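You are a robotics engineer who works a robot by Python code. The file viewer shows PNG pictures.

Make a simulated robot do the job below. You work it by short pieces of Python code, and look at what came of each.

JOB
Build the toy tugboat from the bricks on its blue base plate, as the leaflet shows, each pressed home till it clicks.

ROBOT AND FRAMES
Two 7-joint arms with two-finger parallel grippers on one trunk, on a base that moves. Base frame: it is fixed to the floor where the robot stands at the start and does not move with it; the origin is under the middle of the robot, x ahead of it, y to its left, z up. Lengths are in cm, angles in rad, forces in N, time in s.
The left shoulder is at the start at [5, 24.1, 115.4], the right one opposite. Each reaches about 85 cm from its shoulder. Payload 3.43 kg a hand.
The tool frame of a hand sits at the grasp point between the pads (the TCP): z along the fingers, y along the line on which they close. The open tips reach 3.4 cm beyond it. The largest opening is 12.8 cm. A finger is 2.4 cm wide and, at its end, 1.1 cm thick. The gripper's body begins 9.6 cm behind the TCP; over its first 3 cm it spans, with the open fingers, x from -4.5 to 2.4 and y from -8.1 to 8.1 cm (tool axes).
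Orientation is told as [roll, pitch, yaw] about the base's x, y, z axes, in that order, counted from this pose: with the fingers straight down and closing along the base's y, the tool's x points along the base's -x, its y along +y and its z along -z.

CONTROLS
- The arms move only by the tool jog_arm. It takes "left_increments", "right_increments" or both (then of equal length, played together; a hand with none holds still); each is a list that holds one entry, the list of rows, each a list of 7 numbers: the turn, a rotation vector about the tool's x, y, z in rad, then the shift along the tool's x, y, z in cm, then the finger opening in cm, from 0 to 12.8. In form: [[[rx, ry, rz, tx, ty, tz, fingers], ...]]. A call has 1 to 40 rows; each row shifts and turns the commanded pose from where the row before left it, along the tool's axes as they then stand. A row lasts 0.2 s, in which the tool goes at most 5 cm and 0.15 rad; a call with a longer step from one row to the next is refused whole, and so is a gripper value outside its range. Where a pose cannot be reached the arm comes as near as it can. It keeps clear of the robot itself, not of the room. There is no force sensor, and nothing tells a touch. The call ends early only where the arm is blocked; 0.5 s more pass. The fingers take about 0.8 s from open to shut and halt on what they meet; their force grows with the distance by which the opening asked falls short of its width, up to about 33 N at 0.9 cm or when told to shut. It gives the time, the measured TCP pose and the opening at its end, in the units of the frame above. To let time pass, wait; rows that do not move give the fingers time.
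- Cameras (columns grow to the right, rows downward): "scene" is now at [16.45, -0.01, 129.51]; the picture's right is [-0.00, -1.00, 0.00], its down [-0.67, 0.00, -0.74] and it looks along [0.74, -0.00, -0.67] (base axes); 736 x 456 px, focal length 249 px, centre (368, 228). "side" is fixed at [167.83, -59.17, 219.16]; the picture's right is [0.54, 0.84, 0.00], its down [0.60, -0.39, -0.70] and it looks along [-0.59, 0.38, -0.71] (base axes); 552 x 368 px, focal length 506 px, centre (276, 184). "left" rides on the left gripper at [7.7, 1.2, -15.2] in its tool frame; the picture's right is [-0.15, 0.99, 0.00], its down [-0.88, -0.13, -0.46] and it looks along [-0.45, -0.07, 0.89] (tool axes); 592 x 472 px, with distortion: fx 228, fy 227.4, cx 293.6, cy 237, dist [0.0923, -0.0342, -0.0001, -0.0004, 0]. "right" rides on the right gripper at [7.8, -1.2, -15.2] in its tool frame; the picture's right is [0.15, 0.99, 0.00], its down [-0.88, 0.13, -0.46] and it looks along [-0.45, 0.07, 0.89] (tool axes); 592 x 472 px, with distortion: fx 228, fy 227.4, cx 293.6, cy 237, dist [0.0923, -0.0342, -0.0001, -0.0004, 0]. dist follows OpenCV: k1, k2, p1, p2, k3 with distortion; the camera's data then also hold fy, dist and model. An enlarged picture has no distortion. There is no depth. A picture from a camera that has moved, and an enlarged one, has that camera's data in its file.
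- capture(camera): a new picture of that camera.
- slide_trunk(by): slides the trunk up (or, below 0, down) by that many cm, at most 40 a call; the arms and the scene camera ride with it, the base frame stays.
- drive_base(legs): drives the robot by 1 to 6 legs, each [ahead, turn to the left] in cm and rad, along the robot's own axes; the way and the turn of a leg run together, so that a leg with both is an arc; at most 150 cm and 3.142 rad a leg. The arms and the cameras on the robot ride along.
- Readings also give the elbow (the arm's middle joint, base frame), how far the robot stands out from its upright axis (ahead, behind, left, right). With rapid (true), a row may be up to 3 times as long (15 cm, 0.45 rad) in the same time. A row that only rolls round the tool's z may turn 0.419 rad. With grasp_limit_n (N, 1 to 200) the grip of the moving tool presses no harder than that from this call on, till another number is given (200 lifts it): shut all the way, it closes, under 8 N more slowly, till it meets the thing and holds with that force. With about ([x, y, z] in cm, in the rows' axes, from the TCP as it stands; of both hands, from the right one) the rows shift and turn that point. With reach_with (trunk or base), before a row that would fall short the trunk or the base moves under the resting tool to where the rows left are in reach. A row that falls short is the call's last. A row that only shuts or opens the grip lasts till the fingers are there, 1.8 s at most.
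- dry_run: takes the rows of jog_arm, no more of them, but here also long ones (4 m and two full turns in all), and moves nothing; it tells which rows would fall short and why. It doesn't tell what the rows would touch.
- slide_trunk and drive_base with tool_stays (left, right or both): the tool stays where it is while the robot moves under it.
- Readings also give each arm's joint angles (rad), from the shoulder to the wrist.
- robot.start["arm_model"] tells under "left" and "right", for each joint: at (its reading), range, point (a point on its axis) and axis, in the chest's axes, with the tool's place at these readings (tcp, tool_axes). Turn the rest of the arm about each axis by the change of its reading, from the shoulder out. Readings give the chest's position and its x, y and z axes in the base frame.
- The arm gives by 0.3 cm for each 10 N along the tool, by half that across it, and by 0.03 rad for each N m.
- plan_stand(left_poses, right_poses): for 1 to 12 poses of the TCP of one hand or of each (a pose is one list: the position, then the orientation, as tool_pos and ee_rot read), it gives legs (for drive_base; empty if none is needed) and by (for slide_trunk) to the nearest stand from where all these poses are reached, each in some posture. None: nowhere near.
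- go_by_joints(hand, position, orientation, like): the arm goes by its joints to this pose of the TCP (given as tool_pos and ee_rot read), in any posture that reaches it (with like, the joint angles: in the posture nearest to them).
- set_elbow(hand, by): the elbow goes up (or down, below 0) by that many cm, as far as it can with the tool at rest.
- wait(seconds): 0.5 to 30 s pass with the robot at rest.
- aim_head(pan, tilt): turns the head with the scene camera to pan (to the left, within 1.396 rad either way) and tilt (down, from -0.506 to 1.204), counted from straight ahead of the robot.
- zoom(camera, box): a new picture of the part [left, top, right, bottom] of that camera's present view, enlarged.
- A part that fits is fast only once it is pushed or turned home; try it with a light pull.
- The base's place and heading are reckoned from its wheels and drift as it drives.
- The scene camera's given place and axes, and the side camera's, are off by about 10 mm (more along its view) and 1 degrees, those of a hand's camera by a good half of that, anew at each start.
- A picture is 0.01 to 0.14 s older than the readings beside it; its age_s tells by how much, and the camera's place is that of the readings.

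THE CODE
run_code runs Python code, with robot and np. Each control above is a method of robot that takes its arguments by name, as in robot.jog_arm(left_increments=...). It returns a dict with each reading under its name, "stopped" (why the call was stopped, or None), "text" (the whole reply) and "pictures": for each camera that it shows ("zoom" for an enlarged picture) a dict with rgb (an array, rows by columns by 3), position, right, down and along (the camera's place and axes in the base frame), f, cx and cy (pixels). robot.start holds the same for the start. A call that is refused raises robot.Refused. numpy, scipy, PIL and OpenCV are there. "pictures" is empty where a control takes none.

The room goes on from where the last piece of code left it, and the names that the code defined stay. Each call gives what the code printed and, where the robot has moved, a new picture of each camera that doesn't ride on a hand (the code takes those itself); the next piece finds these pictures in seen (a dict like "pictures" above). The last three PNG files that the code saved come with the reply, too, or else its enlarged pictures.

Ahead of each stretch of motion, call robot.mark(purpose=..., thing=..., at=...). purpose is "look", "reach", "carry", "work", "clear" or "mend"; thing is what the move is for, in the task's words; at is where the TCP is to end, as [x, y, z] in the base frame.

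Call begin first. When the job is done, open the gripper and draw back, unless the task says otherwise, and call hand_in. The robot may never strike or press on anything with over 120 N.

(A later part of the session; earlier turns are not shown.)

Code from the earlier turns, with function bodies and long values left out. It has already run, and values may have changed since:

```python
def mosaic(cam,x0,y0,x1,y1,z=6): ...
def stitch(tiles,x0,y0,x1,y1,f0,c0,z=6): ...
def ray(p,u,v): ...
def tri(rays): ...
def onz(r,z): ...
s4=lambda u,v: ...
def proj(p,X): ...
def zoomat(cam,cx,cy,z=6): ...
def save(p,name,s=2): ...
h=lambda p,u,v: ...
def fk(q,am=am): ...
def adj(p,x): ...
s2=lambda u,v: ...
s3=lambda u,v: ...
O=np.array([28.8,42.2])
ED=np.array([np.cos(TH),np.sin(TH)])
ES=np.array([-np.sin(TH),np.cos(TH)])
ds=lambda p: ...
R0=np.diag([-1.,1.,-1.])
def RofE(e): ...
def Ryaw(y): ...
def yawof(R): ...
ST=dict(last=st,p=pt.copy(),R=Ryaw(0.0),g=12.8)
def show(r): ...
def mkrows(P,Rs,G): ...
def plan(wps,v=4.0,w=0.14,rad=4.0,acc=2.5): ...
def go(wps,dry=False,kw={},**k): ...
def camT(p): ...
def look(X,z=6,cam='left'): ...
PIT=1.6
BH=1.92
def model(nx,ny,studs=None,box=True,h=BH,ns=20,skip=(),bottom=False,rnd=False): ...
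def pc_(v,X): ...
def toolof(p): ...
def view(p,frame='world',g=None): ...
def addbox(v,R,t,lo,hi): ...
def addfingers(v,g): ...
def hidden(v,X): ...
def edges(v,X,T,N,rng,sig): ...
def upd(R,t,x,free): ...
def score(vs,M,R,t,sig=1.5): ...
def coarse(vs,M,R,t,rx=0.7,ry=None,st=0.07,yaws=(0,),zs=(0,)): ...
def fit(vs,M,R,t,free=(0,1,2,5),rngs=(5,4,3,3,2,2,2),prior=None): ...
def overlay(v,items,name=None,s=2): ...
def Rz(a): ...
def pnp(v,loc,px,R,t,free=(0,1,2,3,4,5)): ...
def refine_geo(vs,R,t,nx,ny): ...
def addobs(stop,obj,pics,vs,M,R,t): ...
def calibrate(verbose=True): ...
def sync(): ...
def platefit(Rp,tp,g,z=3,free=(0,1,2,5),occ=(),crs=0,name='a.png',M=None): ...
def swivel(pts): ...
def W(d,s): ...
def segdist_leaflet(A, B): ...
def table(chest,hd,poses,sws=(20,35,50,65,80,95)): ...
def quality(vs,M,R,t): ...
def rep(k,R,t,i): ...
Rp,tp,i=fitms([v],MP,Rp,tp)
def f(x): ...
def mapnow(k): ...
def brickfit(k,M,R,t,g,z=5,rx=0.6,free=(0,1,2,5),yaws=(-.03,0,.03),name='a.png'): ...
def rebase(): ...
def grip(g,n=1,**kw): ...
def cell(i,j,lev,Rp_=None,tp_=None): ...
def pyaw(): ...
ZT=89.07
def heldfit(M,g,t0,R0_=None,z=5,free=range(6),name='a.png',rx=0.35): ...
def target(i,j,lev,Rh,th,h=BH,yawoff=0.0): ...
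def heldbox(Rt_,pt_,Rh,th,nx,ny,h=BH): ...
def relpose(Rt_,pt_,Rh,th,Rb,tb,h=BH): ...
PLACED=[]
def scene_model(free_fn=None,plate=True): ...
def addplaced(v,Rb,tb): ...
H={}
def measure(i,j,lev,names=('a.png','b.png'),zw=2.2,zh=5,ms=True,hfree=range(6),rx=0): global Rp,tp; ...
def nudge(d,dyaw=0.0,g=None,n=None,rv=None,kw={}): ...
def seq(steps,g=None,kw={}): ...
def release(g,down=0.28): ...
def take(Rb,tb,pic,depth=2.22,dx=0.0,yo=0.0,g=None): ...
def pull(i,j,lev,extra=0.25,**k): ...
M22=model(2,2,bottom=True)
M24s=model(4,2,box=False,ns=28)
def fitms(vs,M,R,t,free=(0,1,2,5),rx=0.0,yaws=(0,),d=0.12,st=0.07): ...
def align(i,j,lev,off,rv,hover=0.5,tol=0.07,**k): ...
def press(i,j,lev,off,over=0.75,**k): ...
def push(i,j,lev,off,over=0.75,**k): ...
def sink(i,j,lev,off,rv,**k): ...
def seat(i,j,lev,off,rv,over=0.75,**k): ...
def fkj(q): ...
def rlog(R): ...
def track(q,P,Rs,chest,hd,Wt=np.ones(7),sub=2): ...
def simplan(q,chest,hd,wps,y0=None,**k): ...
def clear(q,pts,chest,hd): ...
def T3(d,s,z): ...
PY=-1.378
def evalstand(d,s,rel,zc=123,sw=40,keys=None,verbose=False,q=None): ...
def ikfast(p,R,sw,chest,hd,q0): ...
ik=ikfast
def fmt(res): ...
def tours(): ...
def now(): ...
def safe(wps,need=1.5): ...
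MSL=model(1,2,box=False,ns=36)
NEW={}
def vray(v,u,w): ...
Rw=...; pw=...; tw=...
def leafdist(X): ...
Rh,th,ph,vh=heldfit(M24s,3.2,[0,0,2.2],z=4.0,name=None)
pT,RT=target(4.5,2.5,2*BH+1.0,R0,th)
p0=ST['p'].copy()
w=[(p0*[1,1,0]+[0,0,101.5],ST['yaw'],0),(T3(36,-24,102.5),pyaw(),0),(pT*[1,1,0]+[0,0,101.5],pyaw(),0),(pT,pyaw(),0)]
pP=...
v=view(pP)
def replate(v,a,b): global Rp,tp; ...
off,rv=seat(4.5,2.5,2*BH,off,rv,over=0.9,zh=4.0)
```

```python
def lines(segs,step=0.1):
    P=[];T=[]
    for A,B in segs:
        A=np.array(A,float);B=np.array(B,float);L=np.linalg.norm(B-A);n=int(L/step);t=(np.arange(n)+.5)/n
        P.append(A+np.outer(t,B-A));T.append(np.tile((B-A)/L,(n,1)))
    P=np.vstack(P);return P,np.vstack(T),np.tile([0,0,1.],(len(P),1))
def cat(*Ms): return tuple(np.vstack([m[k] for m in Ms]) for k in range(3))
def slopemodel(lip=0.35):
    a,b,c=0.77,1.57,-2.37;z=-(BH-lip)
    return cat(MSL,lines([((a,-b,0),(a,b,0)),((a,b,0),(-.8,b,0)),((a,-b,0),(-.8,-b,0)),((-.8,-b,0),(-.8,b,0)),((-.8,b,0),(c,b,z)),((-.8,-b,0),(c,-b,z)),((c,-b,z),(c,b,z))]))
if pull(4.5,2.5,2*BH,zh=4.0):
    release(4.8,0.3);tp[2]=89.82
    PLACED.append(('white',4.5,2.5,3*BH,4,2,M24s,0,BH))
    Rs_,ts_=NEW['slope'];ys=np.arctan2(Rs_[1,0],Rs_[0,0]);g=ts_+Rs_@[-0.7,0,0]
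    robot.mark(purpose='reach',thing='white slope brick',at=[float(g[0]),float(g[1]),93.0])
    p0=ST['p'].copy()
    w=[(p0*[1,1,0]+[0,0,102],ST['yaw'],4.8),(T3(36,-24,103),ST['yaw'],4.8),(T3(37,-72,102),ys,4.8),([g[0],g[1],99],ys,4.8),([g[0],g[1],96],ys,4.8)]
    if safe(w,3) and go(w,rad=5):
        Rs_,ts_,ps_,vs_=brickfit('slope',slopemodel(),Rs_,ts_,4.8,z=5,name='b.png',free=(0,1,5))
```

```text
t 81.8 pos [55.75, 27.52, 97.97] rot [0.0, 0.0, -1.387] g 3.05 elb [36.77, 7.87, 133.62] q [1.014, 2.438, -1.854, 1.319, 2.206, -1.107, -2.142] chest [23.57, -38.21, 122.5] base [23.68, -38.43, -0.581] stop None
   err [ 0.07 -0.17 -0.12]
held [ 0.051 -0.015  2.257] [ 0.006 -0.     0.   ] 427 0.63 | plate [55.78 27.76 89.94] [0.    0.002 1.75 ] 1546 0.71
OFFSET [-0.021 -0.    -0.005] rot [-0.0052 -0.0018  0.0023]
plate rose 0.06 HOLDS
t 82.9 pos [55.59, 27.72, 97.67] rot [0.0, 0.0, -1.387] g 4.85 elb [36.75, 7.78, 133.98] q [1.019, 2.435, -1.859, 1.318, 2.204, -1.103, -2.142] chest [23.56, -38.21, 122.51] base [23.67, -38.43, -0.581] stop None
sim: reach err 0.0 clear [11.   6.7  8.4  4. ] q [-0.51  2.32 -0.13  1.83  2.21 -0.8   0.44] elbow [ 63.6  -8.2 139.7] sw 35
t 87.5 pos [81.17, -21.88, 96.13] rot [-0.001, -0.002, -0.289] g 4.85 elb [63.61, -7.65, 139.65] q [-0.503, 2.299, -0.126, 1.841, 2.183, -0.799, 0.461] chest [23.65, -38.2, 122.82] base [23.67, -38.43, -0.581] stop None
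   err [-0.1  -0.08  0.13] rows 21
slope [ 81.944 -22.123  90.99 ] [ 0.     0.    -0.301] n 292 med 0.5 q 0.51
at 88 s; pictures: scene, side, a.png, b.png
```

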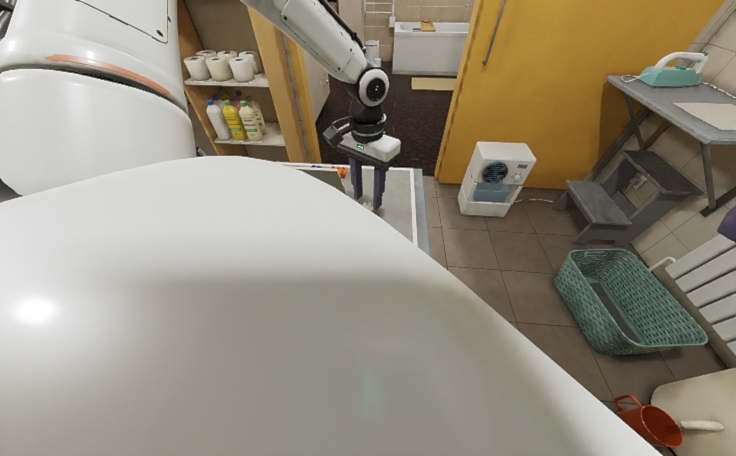

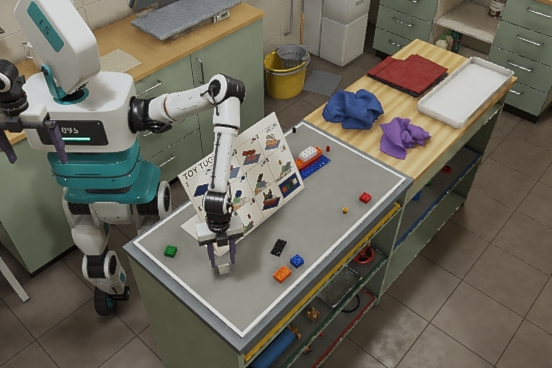

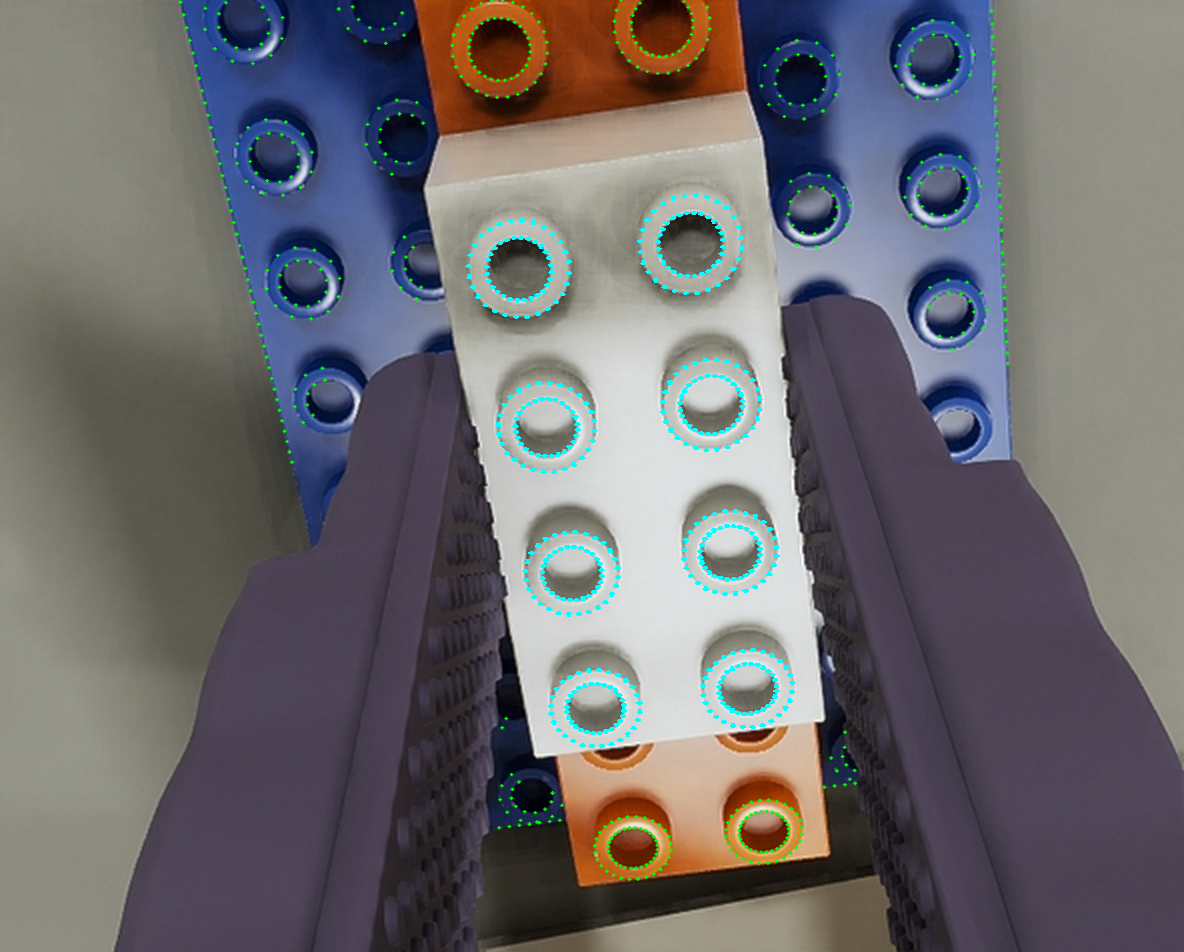

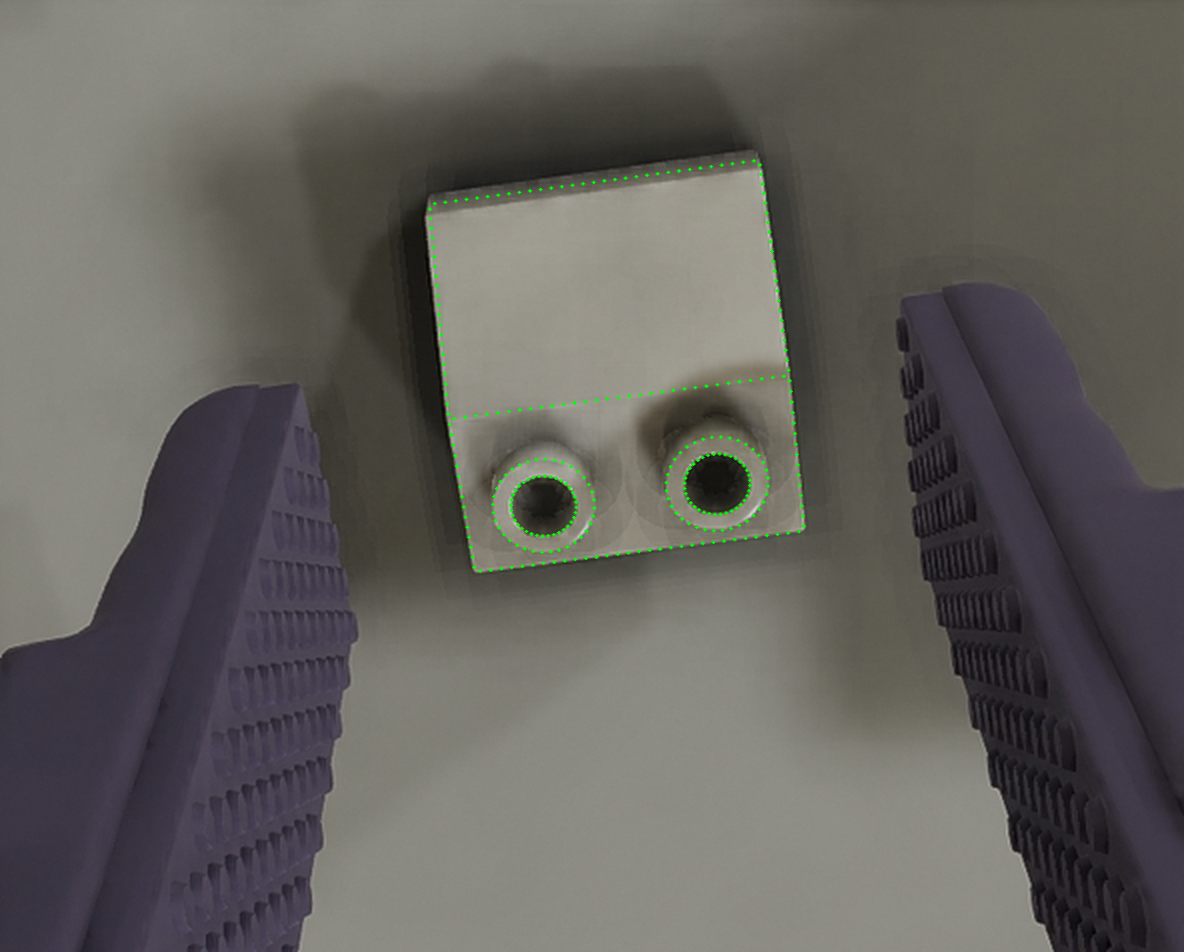

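```python
MSLOPE=cat(slopemodel(0.64),lines([((-2.37,-1.57,-BH),(-2.37,1.57,-BH))]))
Rs_,ts_,i=fitms([vs_],MSLOPE,Rs_,ts_);rep('slope',Rs_,ts_,i)
Rs_,ts_,i=fitms([vs_],MSLOPE,Rs_,np.r_[ts_[:2],0.5*(ts_[2]+ZT+BH)],free=(0,1,5));rep('slope',Rs_,ts_,i)
take(Rs_,ts_,ps_,depth=2.05,dx=-0.65)
Rh,th,ph,vh=heldfit(MSLOPE,3.2,[-0.65,0,2.05],z=6,name='b.png',free=(0,1,2,5))
H.clear();H.update(name='white slope brick',M=MSLOPE,R=Rh,t=th,nx=1,ny=2,h=BH,yo=0,box=([-2.5,-1.7,-2.0],[0.9,1.7,0.5]))
def heldbox(Rt_,pt_,Rh,th,nx,ny,h=BH):
    lo,hi=H.get('box',([-nx*.8-.1,-ny*.8-.1,-h-.1],[nx*.8+.1,ny*.8+.1,.5]));return (Rt_@Rh,pt_+Rt_@th,lo,hi)
pT,RT=target(7+0.5/PIT,2.5,2*BH+0.9,R0,th)
robot.mark(purpose='carry',thing=H['name'],at=list(map(float,target(7,2.5,2*BH,R0,th)[0])))
p0=ST['p'].copy()
w=[(p0*[1,1,0]+[0,0,98],ST['yaw'],0),(T3(37,-72,102),ST['yaw'],0),(T3(36,-21,103),pyaw(),0),(pT*[1,1,0]+[0,0,102]+Rp@[0.7,0,0],pyaw(),0),(pT,pyaw(),0)]
if safe(w,3) and go(w,rad=5):
    off,rv=measure(7,2.5,2*BH,zh=5.5,hfree=(0,1,2,5),names=('a.png','c.png'))
```

```text
slope [ 81.925 -22.118  91.041] [ 0.      0.     -0.2968] n 326 med 0.47 q 0.58
slope [ 81.934 -22.121  91.016] [ 0.      0.     -0.2973] n 326 med 0.27 q 0.59
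t 89.5 pos [81.28, -21.91, 93.02] rot [-0.002, 0.002, -0.295] g 3.08 elb [65.3, -8.23, 138.08] q [-0.611, 2.293, -0.099, 1.817, 2.162, -0.73, 0.464] chest [23.58, -38.28, 122.64] base [23.67, -38.43, -0.581] stop None
held [-0.664 -0.015  2.015] rot [ 0.      0.     -0.0052] 315 0.49 0.52
sim: reach err 0.0 clear [ 8.7  7.2 12.   3.1] q [ 1.11  2.33 -1.9   1.    2.24 -1.23 -2.32] elbow [ 38.9   9.  131. ] sw 48
t 94.6 pos [54.96, 32.87, 98.34] rot [0.0, -0.005, -1.392] g 3.08 elb [38.98, 9.02, 130.94] q [1.119, 2.328, -1.913, 0.991, 2.238, -1.229, -2.321] chest [23.75, -38.27, 122.82] base [23.67, -38.43, -0.581] stop None
   err [ 0.09  0.02 -0.16] rows 23
held [-0.665 -0.023  2.029] [ 0.     0.    -0.004] 307 0.51 | plate [55.71 27.92 89.7 ] [-0.007 -0.008  1.754] 1450 0.62
OFFSET [ 0.47  -0.14   0.783] rot [ 0.0073  0.0104 -0.0051]
at 95 s; pictures: scene, side, b.png, a.png, c.png
```

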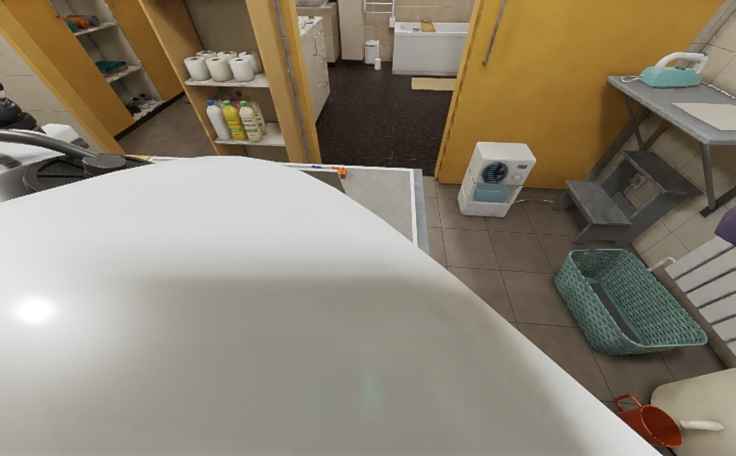

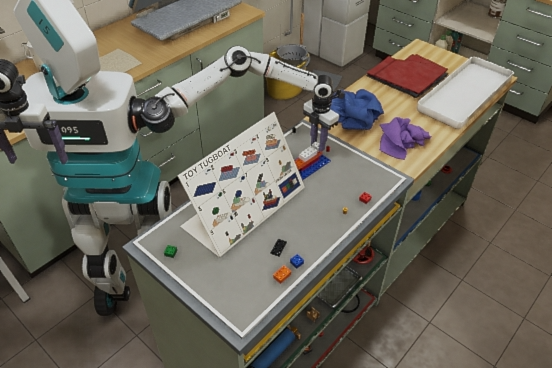

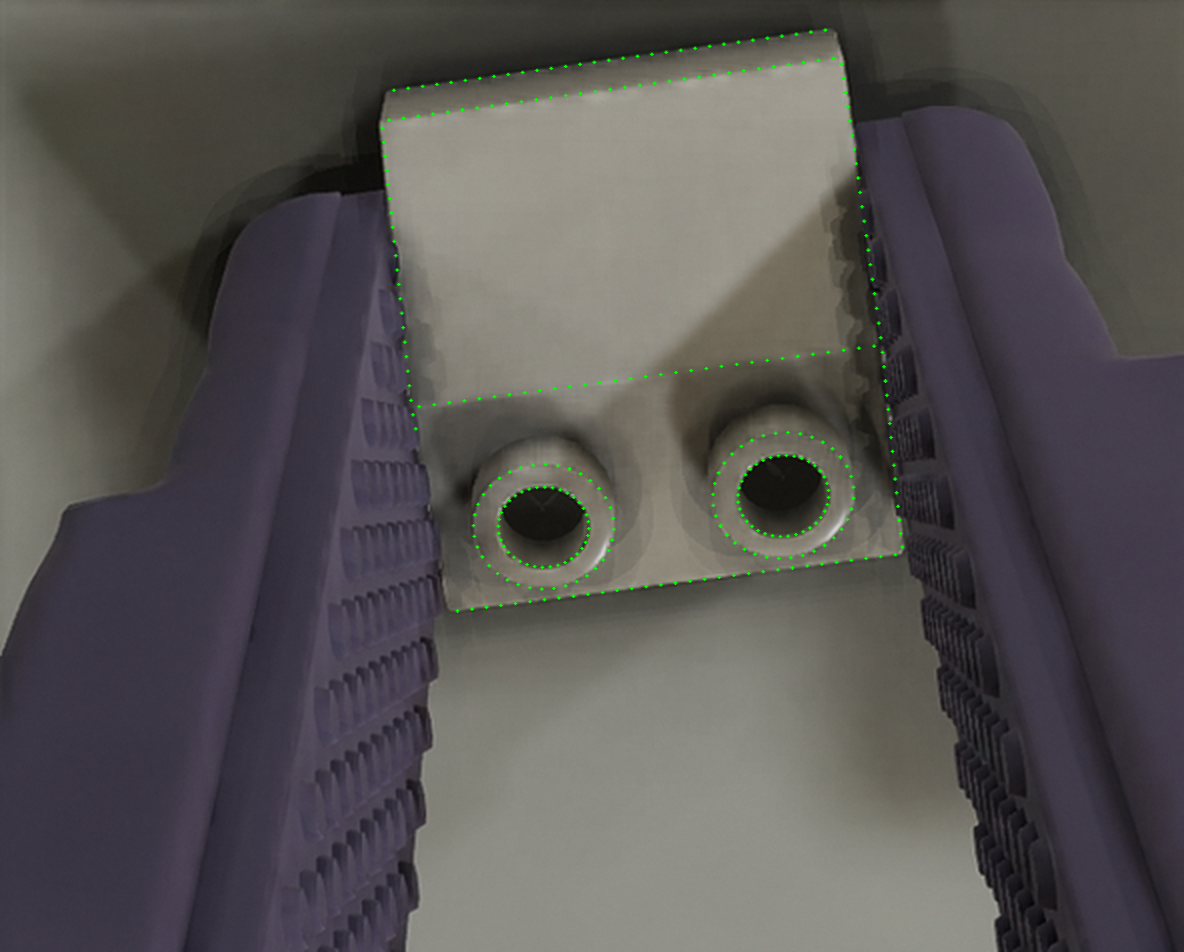

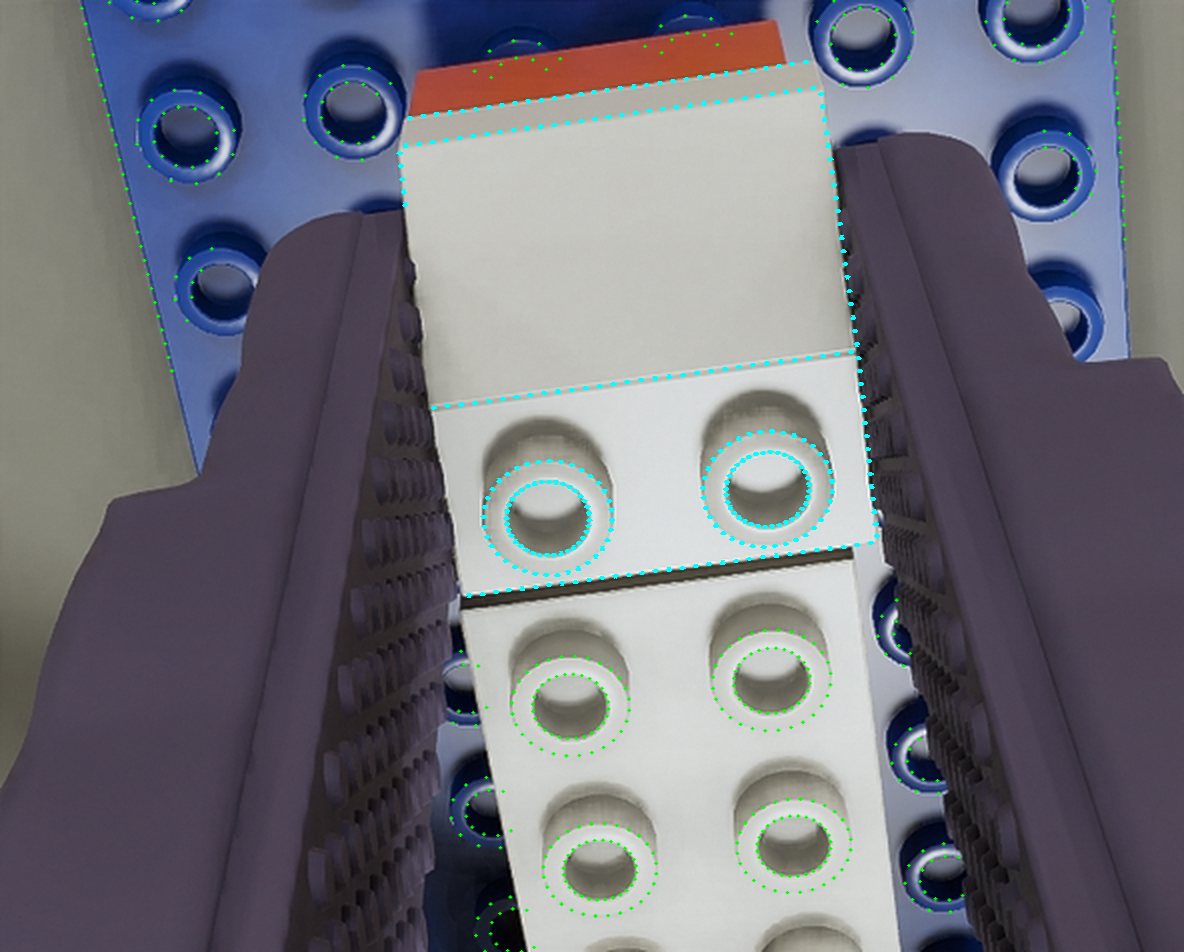

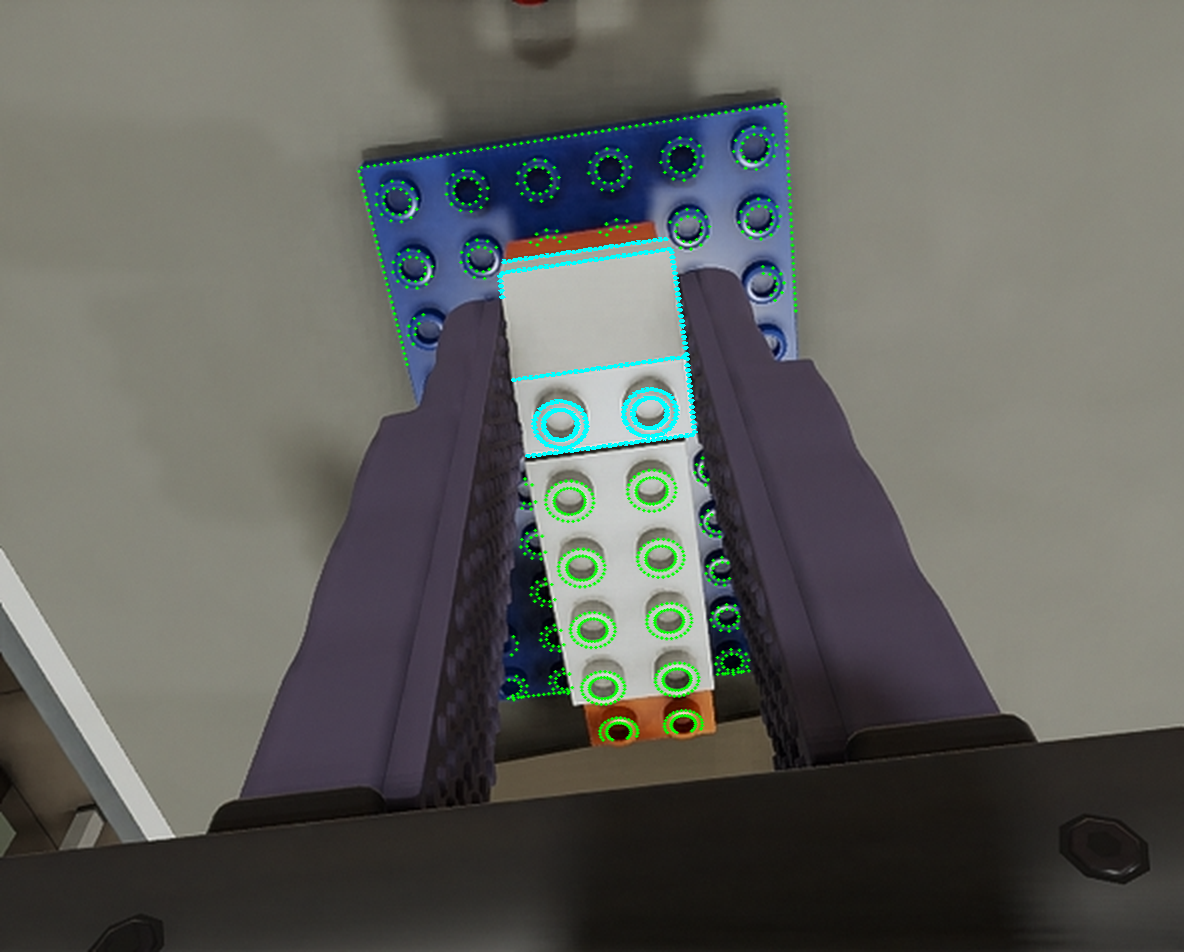

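```python
KW=dict(zh=5.5,hfree=(0,1,2,5))
off,rv=seat(7,2.5,2*BH,off,rv,over=0.75,**KW)
```

```text
t 95.1 pos [54.88, 32.3, 98.08] rot [0.0, -0.005, -1.392] g 3.08 elb [38.51, 8.97, 131.23] q [1.115, 2.342, -1.913, 1.033, 2.232, -1.208, -2.304] chest [23.75, -38.27, 122.82] base [23.67, -38.43, -0.581] stop None
   err [ 0.06 -0.06 -0.13]
held [-0.674 -0.025  2.056] [ 0.     0.    -0.004] 308 0.52 | plate [55.76 27.79 89.76] [-0.004 -0.005  1.753] 1424 0.63
OFFSET [-0.065 -0.038  0.447] rot [ 0.0062  0.0096 -0.0068]
t 95.8 pos [54.84, 32.4, 98.02] rot [0.0, -0.005, -1.392] g 3.08 elb [38.71, 8.93, 131.2] q [1.119, 2.34, -1.916, 1.026, 2.232, -1.211, -2.306] chest [23.75, -38.27, 122.82] base [23.67, -38.43, -0.581] stop None
   err [ 0.07 -0.02 -0.08]
held [-0.684 -0.025  2.078] [ 0.     0.    -0.005] 305 0.54 | plate [55.73 27.75 89.78] [-0.004 -0.007  1.75 ] 1449 0.62
OFFSET [0.034 0.005 0.355] rot [ 0.0063  0.0114 -0.0058]
t 97.0 pos [54.75, 32.29, 97.56] rot [0.005, -0.003, -1.389] g 3.08 elb [38.57, 9.22, 130.64] q [1.136, 2.337, -1.93, 1.023, 2.225, -1.199, -2.304] chest [23.68, -38.32, 122.79] base [23.68, -38.43, -0.581] stop None
   err [-0.02 -0.13  0.57]
held [-0.665 -0.023  2.032] [ 0.     0.    -0.004] 303 0.5 | plate [55.68 27.92 89.74] [-0.004 -0.007  1.75 ] 1383 0.62
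OFFSET [-0.026  0.016 -0.105] rot [ 0.0022  0.0084 -0.0023]
at 97 s; pictures: scene, side, a.png
```

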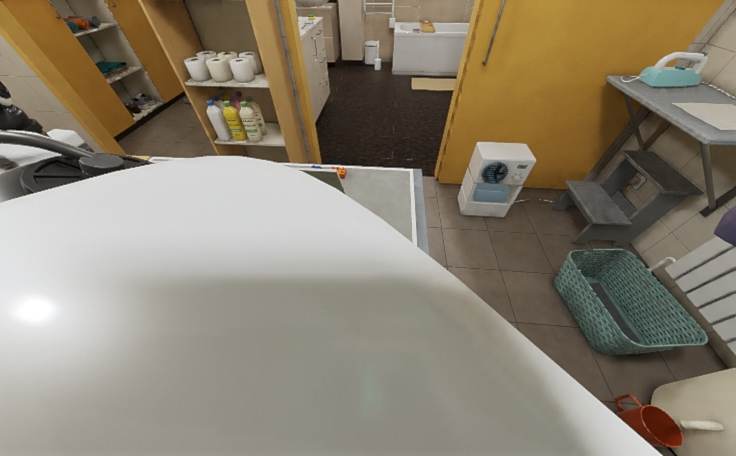

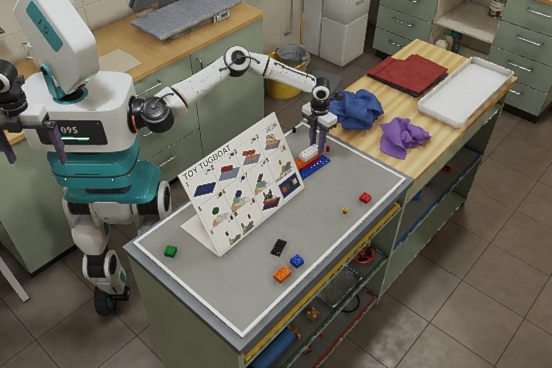

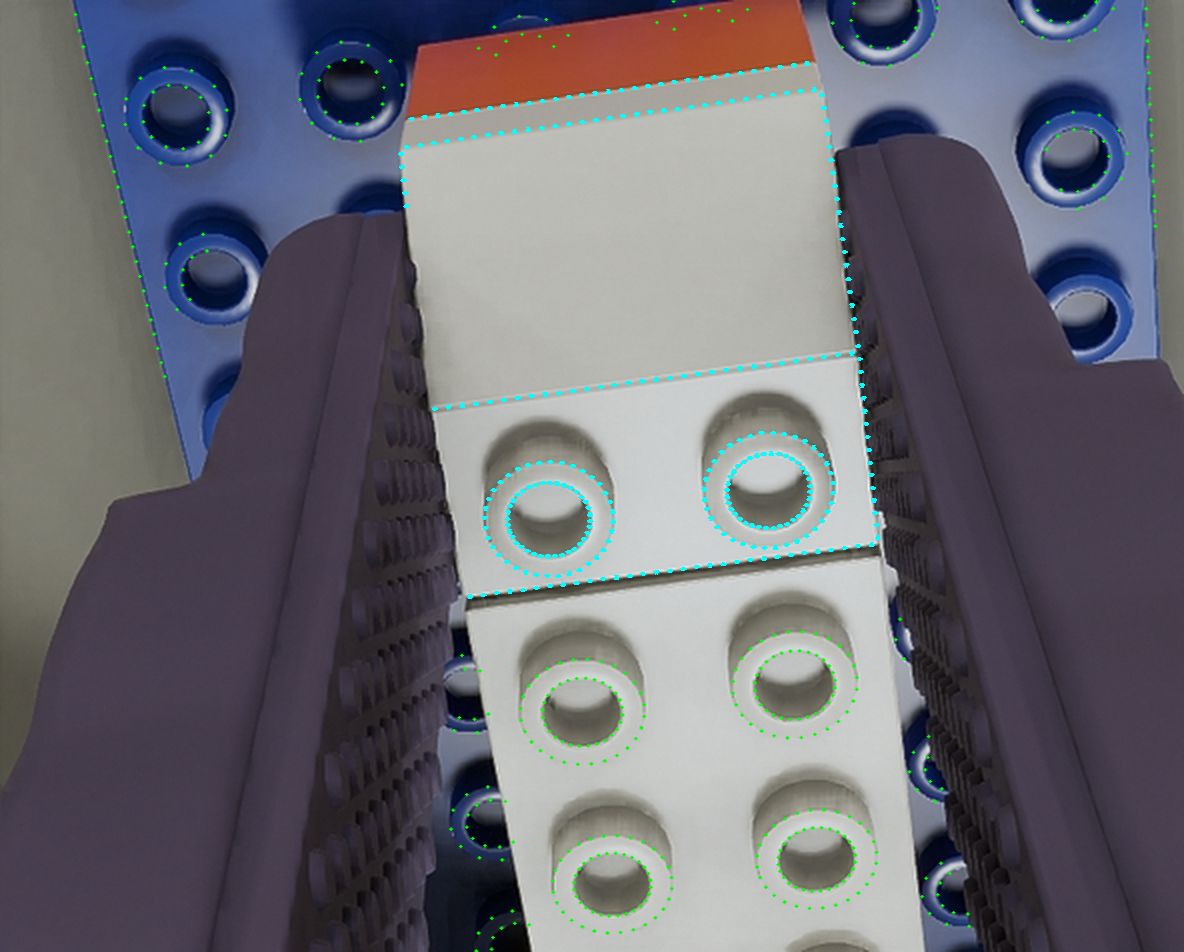

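```python
def pull(i,j,lev,extra=0.32,**k):
    dz=ST['last']['left_tool_pos'][2]-ST['p'][2];z0=tp[2];o0=H['off'].copy();t0=ST['last']['left_tool_pos'][2]
    seq([[0,0,dz*0.6],[0,0,dz*0.4+0.05],[0,0,extra]])
    off,rv=measure(i,j,lev,names=('a.png',None),**k);ok=abs(off[2]-o0[2])<0.09 and abs(off[2])<0.15
    print('tool rose',round(ST['last']['left_tool_pos'][2]-t0,2),'plate rose',round(tp[2]-z0,2),'HOLDS' if ok else 'FREE');H['z0']=z0;return ok
ok=pull(7,2.5,2*BH,**KW)
Rg,tg=NEW['green'];yg=np.arctan2(Rg[1,0],Rg[0,0])-np.pi/2;print(ds(tg),yg)
p0=ST['p'].copy();dg,sg=ds(tg)
for back in (0,2,4):
    wg=[(p0*[1,1,0]+[0,0,102.5],ST['yaw'],4.8),(T3(36,-22,103.5),ST['yaw'],4.8),(T3(37,-86,103),yg,4.8),(T3(dg+2,sg-back,102),yg,4.8),([tg[0],tg[1],96],yg,4.8)]
    safe(wg);safe(wg+[([tg[0],tg[1],93.2],yg,4.8)])
```

```text
t 97.9 pos [54.85, 32.33, 97.8] rot [-0.002, -0.004, -1.391] g 3.08 elb [38.52, 9.17, 130.91] q [1.127, 2.34, -1.918, 1.028, 2.224, -1.208, -2.302] chest [23.58, -38.26, 122.83] base [23.67, -38.43, -0.581] stop None
   err [ 0.08 -0.09 -0.13]
held [-0.669 -0.023  2.039] [ 0.     0.    -0.005] 308 0.52 | plate [55.75 27.9  89.78] [-0.    -0.003  1.747] 1357 0.39
OFFSET [-0.101  0.013  0.19 ] rot [ 0.0005  0.0063 -0.0029]
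tool rose 0.24 plate rose 0.04 FREE
[ 15.38276101 -82.73039264] -2.4048662161712744
sim: reach err 0.0 clear [3.3 3.8 4.  0.4] q [-0.69  2.22  0.39  2.31  1.71 -0.96 -0.78] elbow [ 65.8  -8.2 136.6] sw 55
sim: reach err 0.0 clear [3.5 2.2 3.4 0.4] q [-0.81  2.21  0.42  2.29  1.6  -0.93 -0.73] elbow [ 67.1  -8.9 134.7] sw 55
sim: reach err 0.0 clear [3.6 3.9 4.  1.6] q [-0.67  2.25  0.36  2.31  1.72 -0.92 -0.79] elbow [ 65.7  -8.8 137.4] sw 53
sim: reach err 0.0 clear [3.3 2.5 3.4 1.6] q [-0.78  2.26  0.37  2.29  1.62 -0.87 -0.73] elbow [ 66.9  -9.9 136. ] sw 51
sim: reach err 0.0 clear [3.8 3.8 4.  2.2] q [-0.68  2.24  0.38  2.31  1.72 -0.94 -0.79] elbow [ 65.7  -8.5 137. ] sw 54
sim: reach err 0.0 clear [4.2 2.6 3.4 2.3] q [-0.75  2.3   0.33  2.29  1.65 -0.83 -0.73] elbow [ 66.7 -10.8 137. ] sw 49
at 98 s; pictures: scene, side, a.png
```

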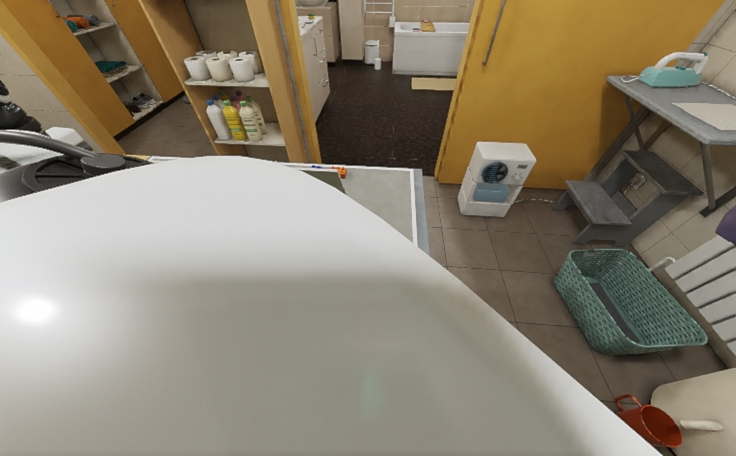

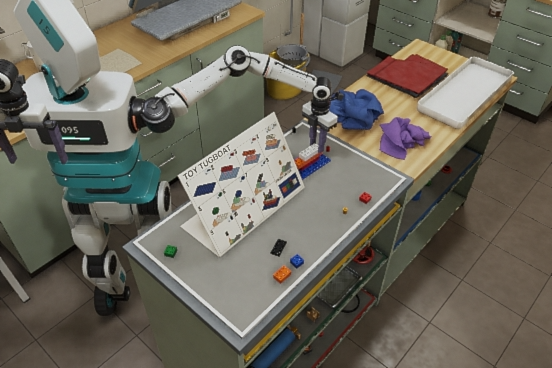

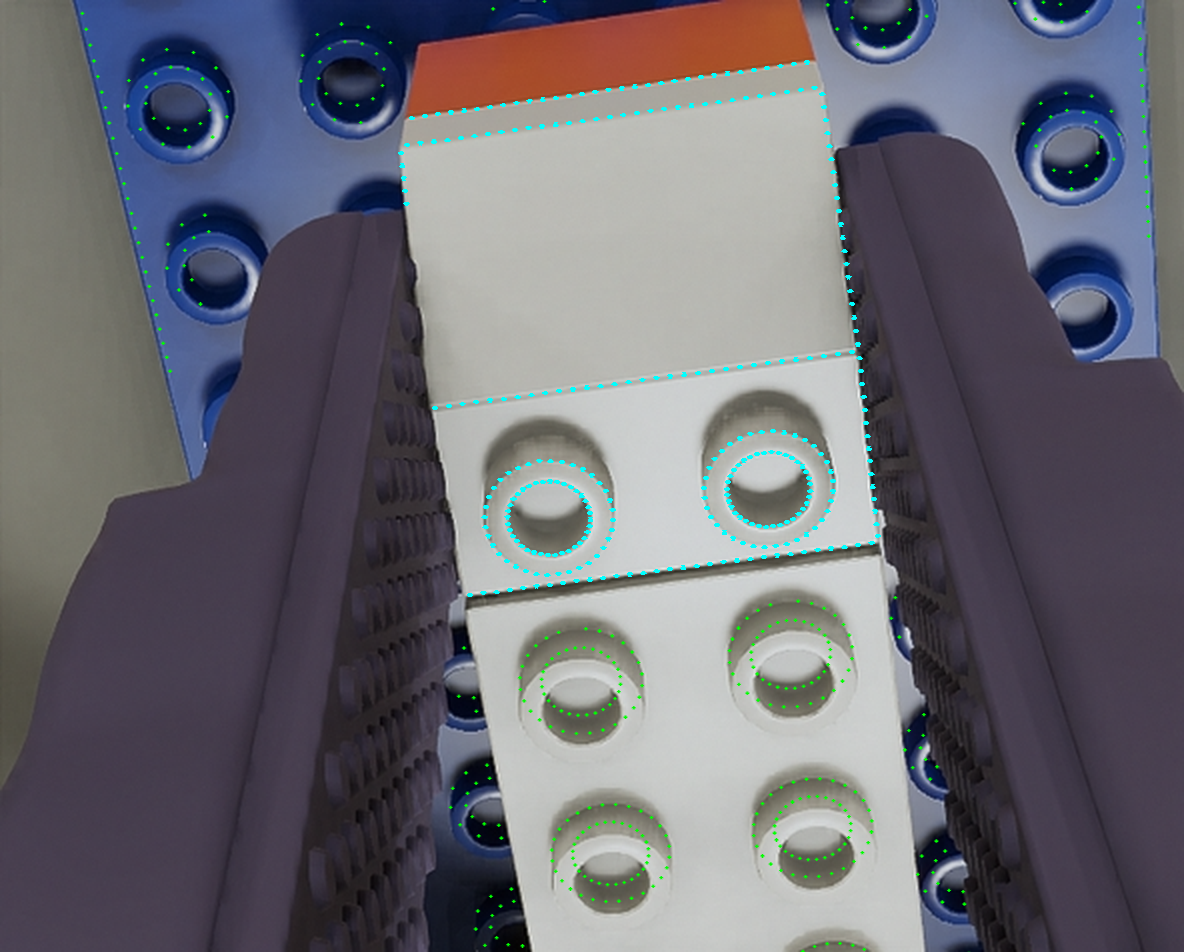

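```python
tp[2]+=0.25
off,rv=measure(7,2.5,2*BH,names=('a.png',None),**KW)
q,chest,hd=now();ph_=p0*[1,1,0]+[0,0,102.5]
for sw in (48,35,22):
    qq,e,pts=ik(ph_,Ryaw(ST['yaw']),np.radians(sw),chest,hd,q)
    if e>0.3: print(sw,'noIK');continue
    for hz,s1,back,zz in ((103,-86,4,102),(105,-87,4,99),(108,-88,4,99),(108,-88,5,102)):
        out=[(T3(36,-22,hz),PY),(T3(37,s1,hz),yg),(T3(dg+1,sg-back,zz),yg),([tg[0],tg[1],95.8],yg),([tg[0],tg[1],93.2],yg)]
        bk=out[::-1][1:]+[(cell(3.5,2.5,0)*[1,1,0]+[0,0,103],PY),(cell(3.5,2.5,0)*[1,1,0]+[0,0,99.7],PY)]
        o=simplan(qq,chest,hd,out+bk,y0=PY);C=np.array([clear(a,b,chest,hd) for a,b,_ in o])
        print(sw,'ez %.1f'%pts[3][2],(hz,s1,back,zz),'err %.1f'%max(x[2] for x in o),C.min(0).round(1),[ds(o[k][1][5]).round().tolist() for k in C.argmin(0)],'end sw %.0f'%np.degrees(swivel(fkj(o[-1][0])[2])))
```

```text
held [-0.668 -0.023  2.038] [ 0.     0.    -0.004] 308 0.52 | plate [55.77 27.84 90.07] [-0.002 -0.004  1.748] 1366 0.62
OFFSET [-0.028  0.014 -0.108] rot [ 0.0026  0.008  -0.003 ]
48 ez 133.3 (103, -86, 4, 102) err 0.0 [3.4 3.1 3.6 2.5] [[37.0, -69.0], [15.0, -83.0], [15.0, -83.0], [16.0, -84.0]] end sw 48
48 ez 133.3 (105, -87, 4, 99) err 0.0 [8.4 3.5 3.6 2.9] [[37.0, -69.0], [15.0, -83.0], [15.0, -83.0], [16.0, -84.0]] end sw 47
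48 ez 133.3 (108, -88, 4, 99) err 0.0 [10.9  4.1  3.6  2.9] [[35.0, -22.0], [15.0, -83.0], [15.0, -83.0], [16.0, -84.0]] end sw 47
48 ez 133.3 (108, -88, 5, 102) err 0.0 [10.9  4.1  3.6  2.7] [[35.0, -22.0], [15.0, -83.0], [15.0, -83.0], [16.0, -84.0]] end sw 47
35 ez 135.3 (103, -86, 4, 102) err 0.0 [10.4  4.   3.6  2.5] [[35.0, -23.0], [15.0, -83.0], [15.0, -83.0], [16.0, -84.0]] end sw 37
35 ez 135.3 (105, -87, 4, 99) err 0.0 [10.7  4.1  3.6  2.9] [[37.0, -84.0], [15.0, -83.0], [15.0, -83.0], [16.0, -84.0]] end sw 41
35 ez 135.3 (108, -88, 4, 99) err 0.0 [11.2  4.1  3.6  2.9] [[35.0, -24.0], [15.0, -83.0], [15.0, -83.0], [16.0, -84.0]] end sw 47
35 ez 135.3 (108, -88, 5, 102) err 0.0 [11.2  4.1  3.6  2.7] [[35.0, -24.0], [15.0, -83.0], [15.0, -83.0], [16.0, -84.0]] end sw 47
22 ez 136.7 (103, -86, 4, 102) err 0.0 [10.4  4.   3.6  2.5] [[37.0, -83.0], [15.0, -83.0], [15.0, -83.0], [16.0, -84.0]] end sw 36
22 ez 136.7 (105, -87, 4, 99) err 0.0 [10.7  4.1  3.6  2.9] [[37.0, -84.0], [15.0, -83.0], [15.0, -83.0], [16.0, -84.0]] end sw 41
22 ez 136.7 (108, -88, 4, 99) err 0.0 [11.2  4.1  3.6  2.9] [[35.0, -24.0], [15.0, -83.0], [15.0, -83.0], [16.0, -84.0]] end sw 47
22 ez 136.7 (108, -88, 5, 102) err 0.0 [11.1  4.1  3.6  2.7] [[35.0, -24.0], [15.0, -83.0], [15.0, -83.0], [16.0, -84.0]] end sw 47
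at 98 s; pictures: a.png
```

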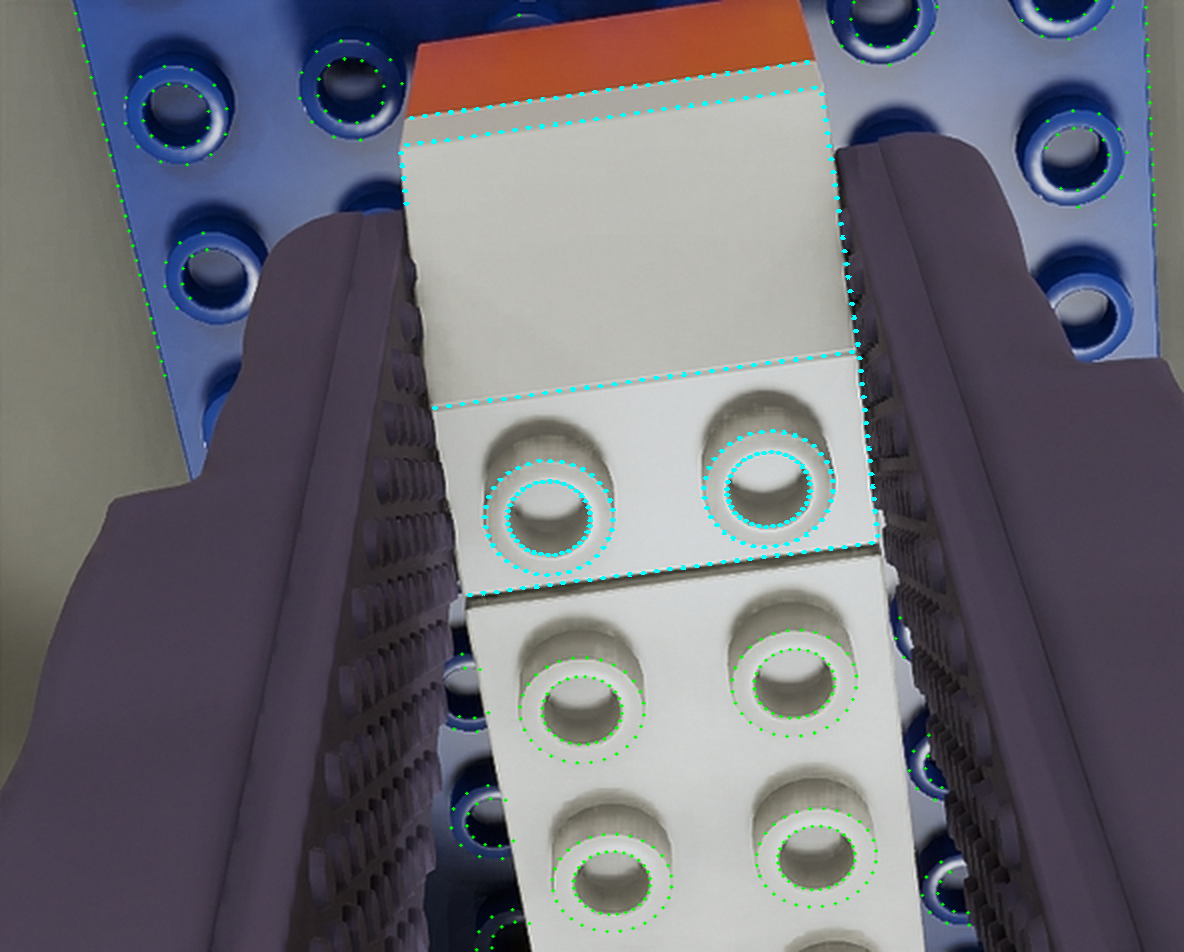

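```python
release(4.8,0.33);tp[2]=89.78
PLACED.append(('slope',7,2.5,3*BH,1,2,MSL,0,BH))
robot.mark(purpose='reach',thing='green 2x2 brick',at=[float(tg[0]),float(tg[1]),93.2])
p0=ST['p'].copy()
w=[(p0*[1,1,0]+[0,0,103],ST['yaw'],4.8),(T3(36,-22,108),ST['yaw'],4.8),(T3(37,-88,108),yg,4.8),(T3(dg+1,sg-4,98.5),yg,4.8)]
if safe(w,3) and go(w,rad=7):
    Rg2,tg,pg,vg=brickfit('green',M22,Rg@Rz(-np.pi/2),tg,4.8,z=4,name='b.png')
    p=robot.capture(camera='left')['pictures']['left'];save(p,'a.png')
    save(zoomat('side',190,205,3.5),'c.png')
```

```text
t 99.0 pos [54.84, 32.39, 97.49] rot [-0.001, -0.003, -1.385] g 4.77 elb [38.72, 9.37, 130.76] q [1.133, 2.339, -1.923, 1.028, 2.222, -1.204, -2.295] chest [23.58, -38.27, 122.84] base [23.67, -38.43, -0.581] stop None
sim: reach err 0.0 clear [10.8  7.5  8.8  4.4] q [-0.6   2.55  0.29  2.18  2.07 -0.76 -0.97] elbow [ 63.9 -15.7 143.3] sw 37
t 105.2 pos [68.52, -36.74, 98.53] rot [0.0, -0.002, -2.4] g 4.77 elb [66.09, -11.44, 138.45] q [-0.702, 2.344, 0.489, 2.185, 1.885, -0.972, -0.852] chest [23.66, -38.26, 122.62] base [23.67, -38.43, -0.581] stop None
   err [-0.07 -0.15  0.03] rows 29
green [ 66.778 -32.947  90.943] [ 0.      0.     -2.4062] n 244 med 0.25 q 0.65
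at 105 s; pictures: scene, side, b.png, a.png, c.png
```

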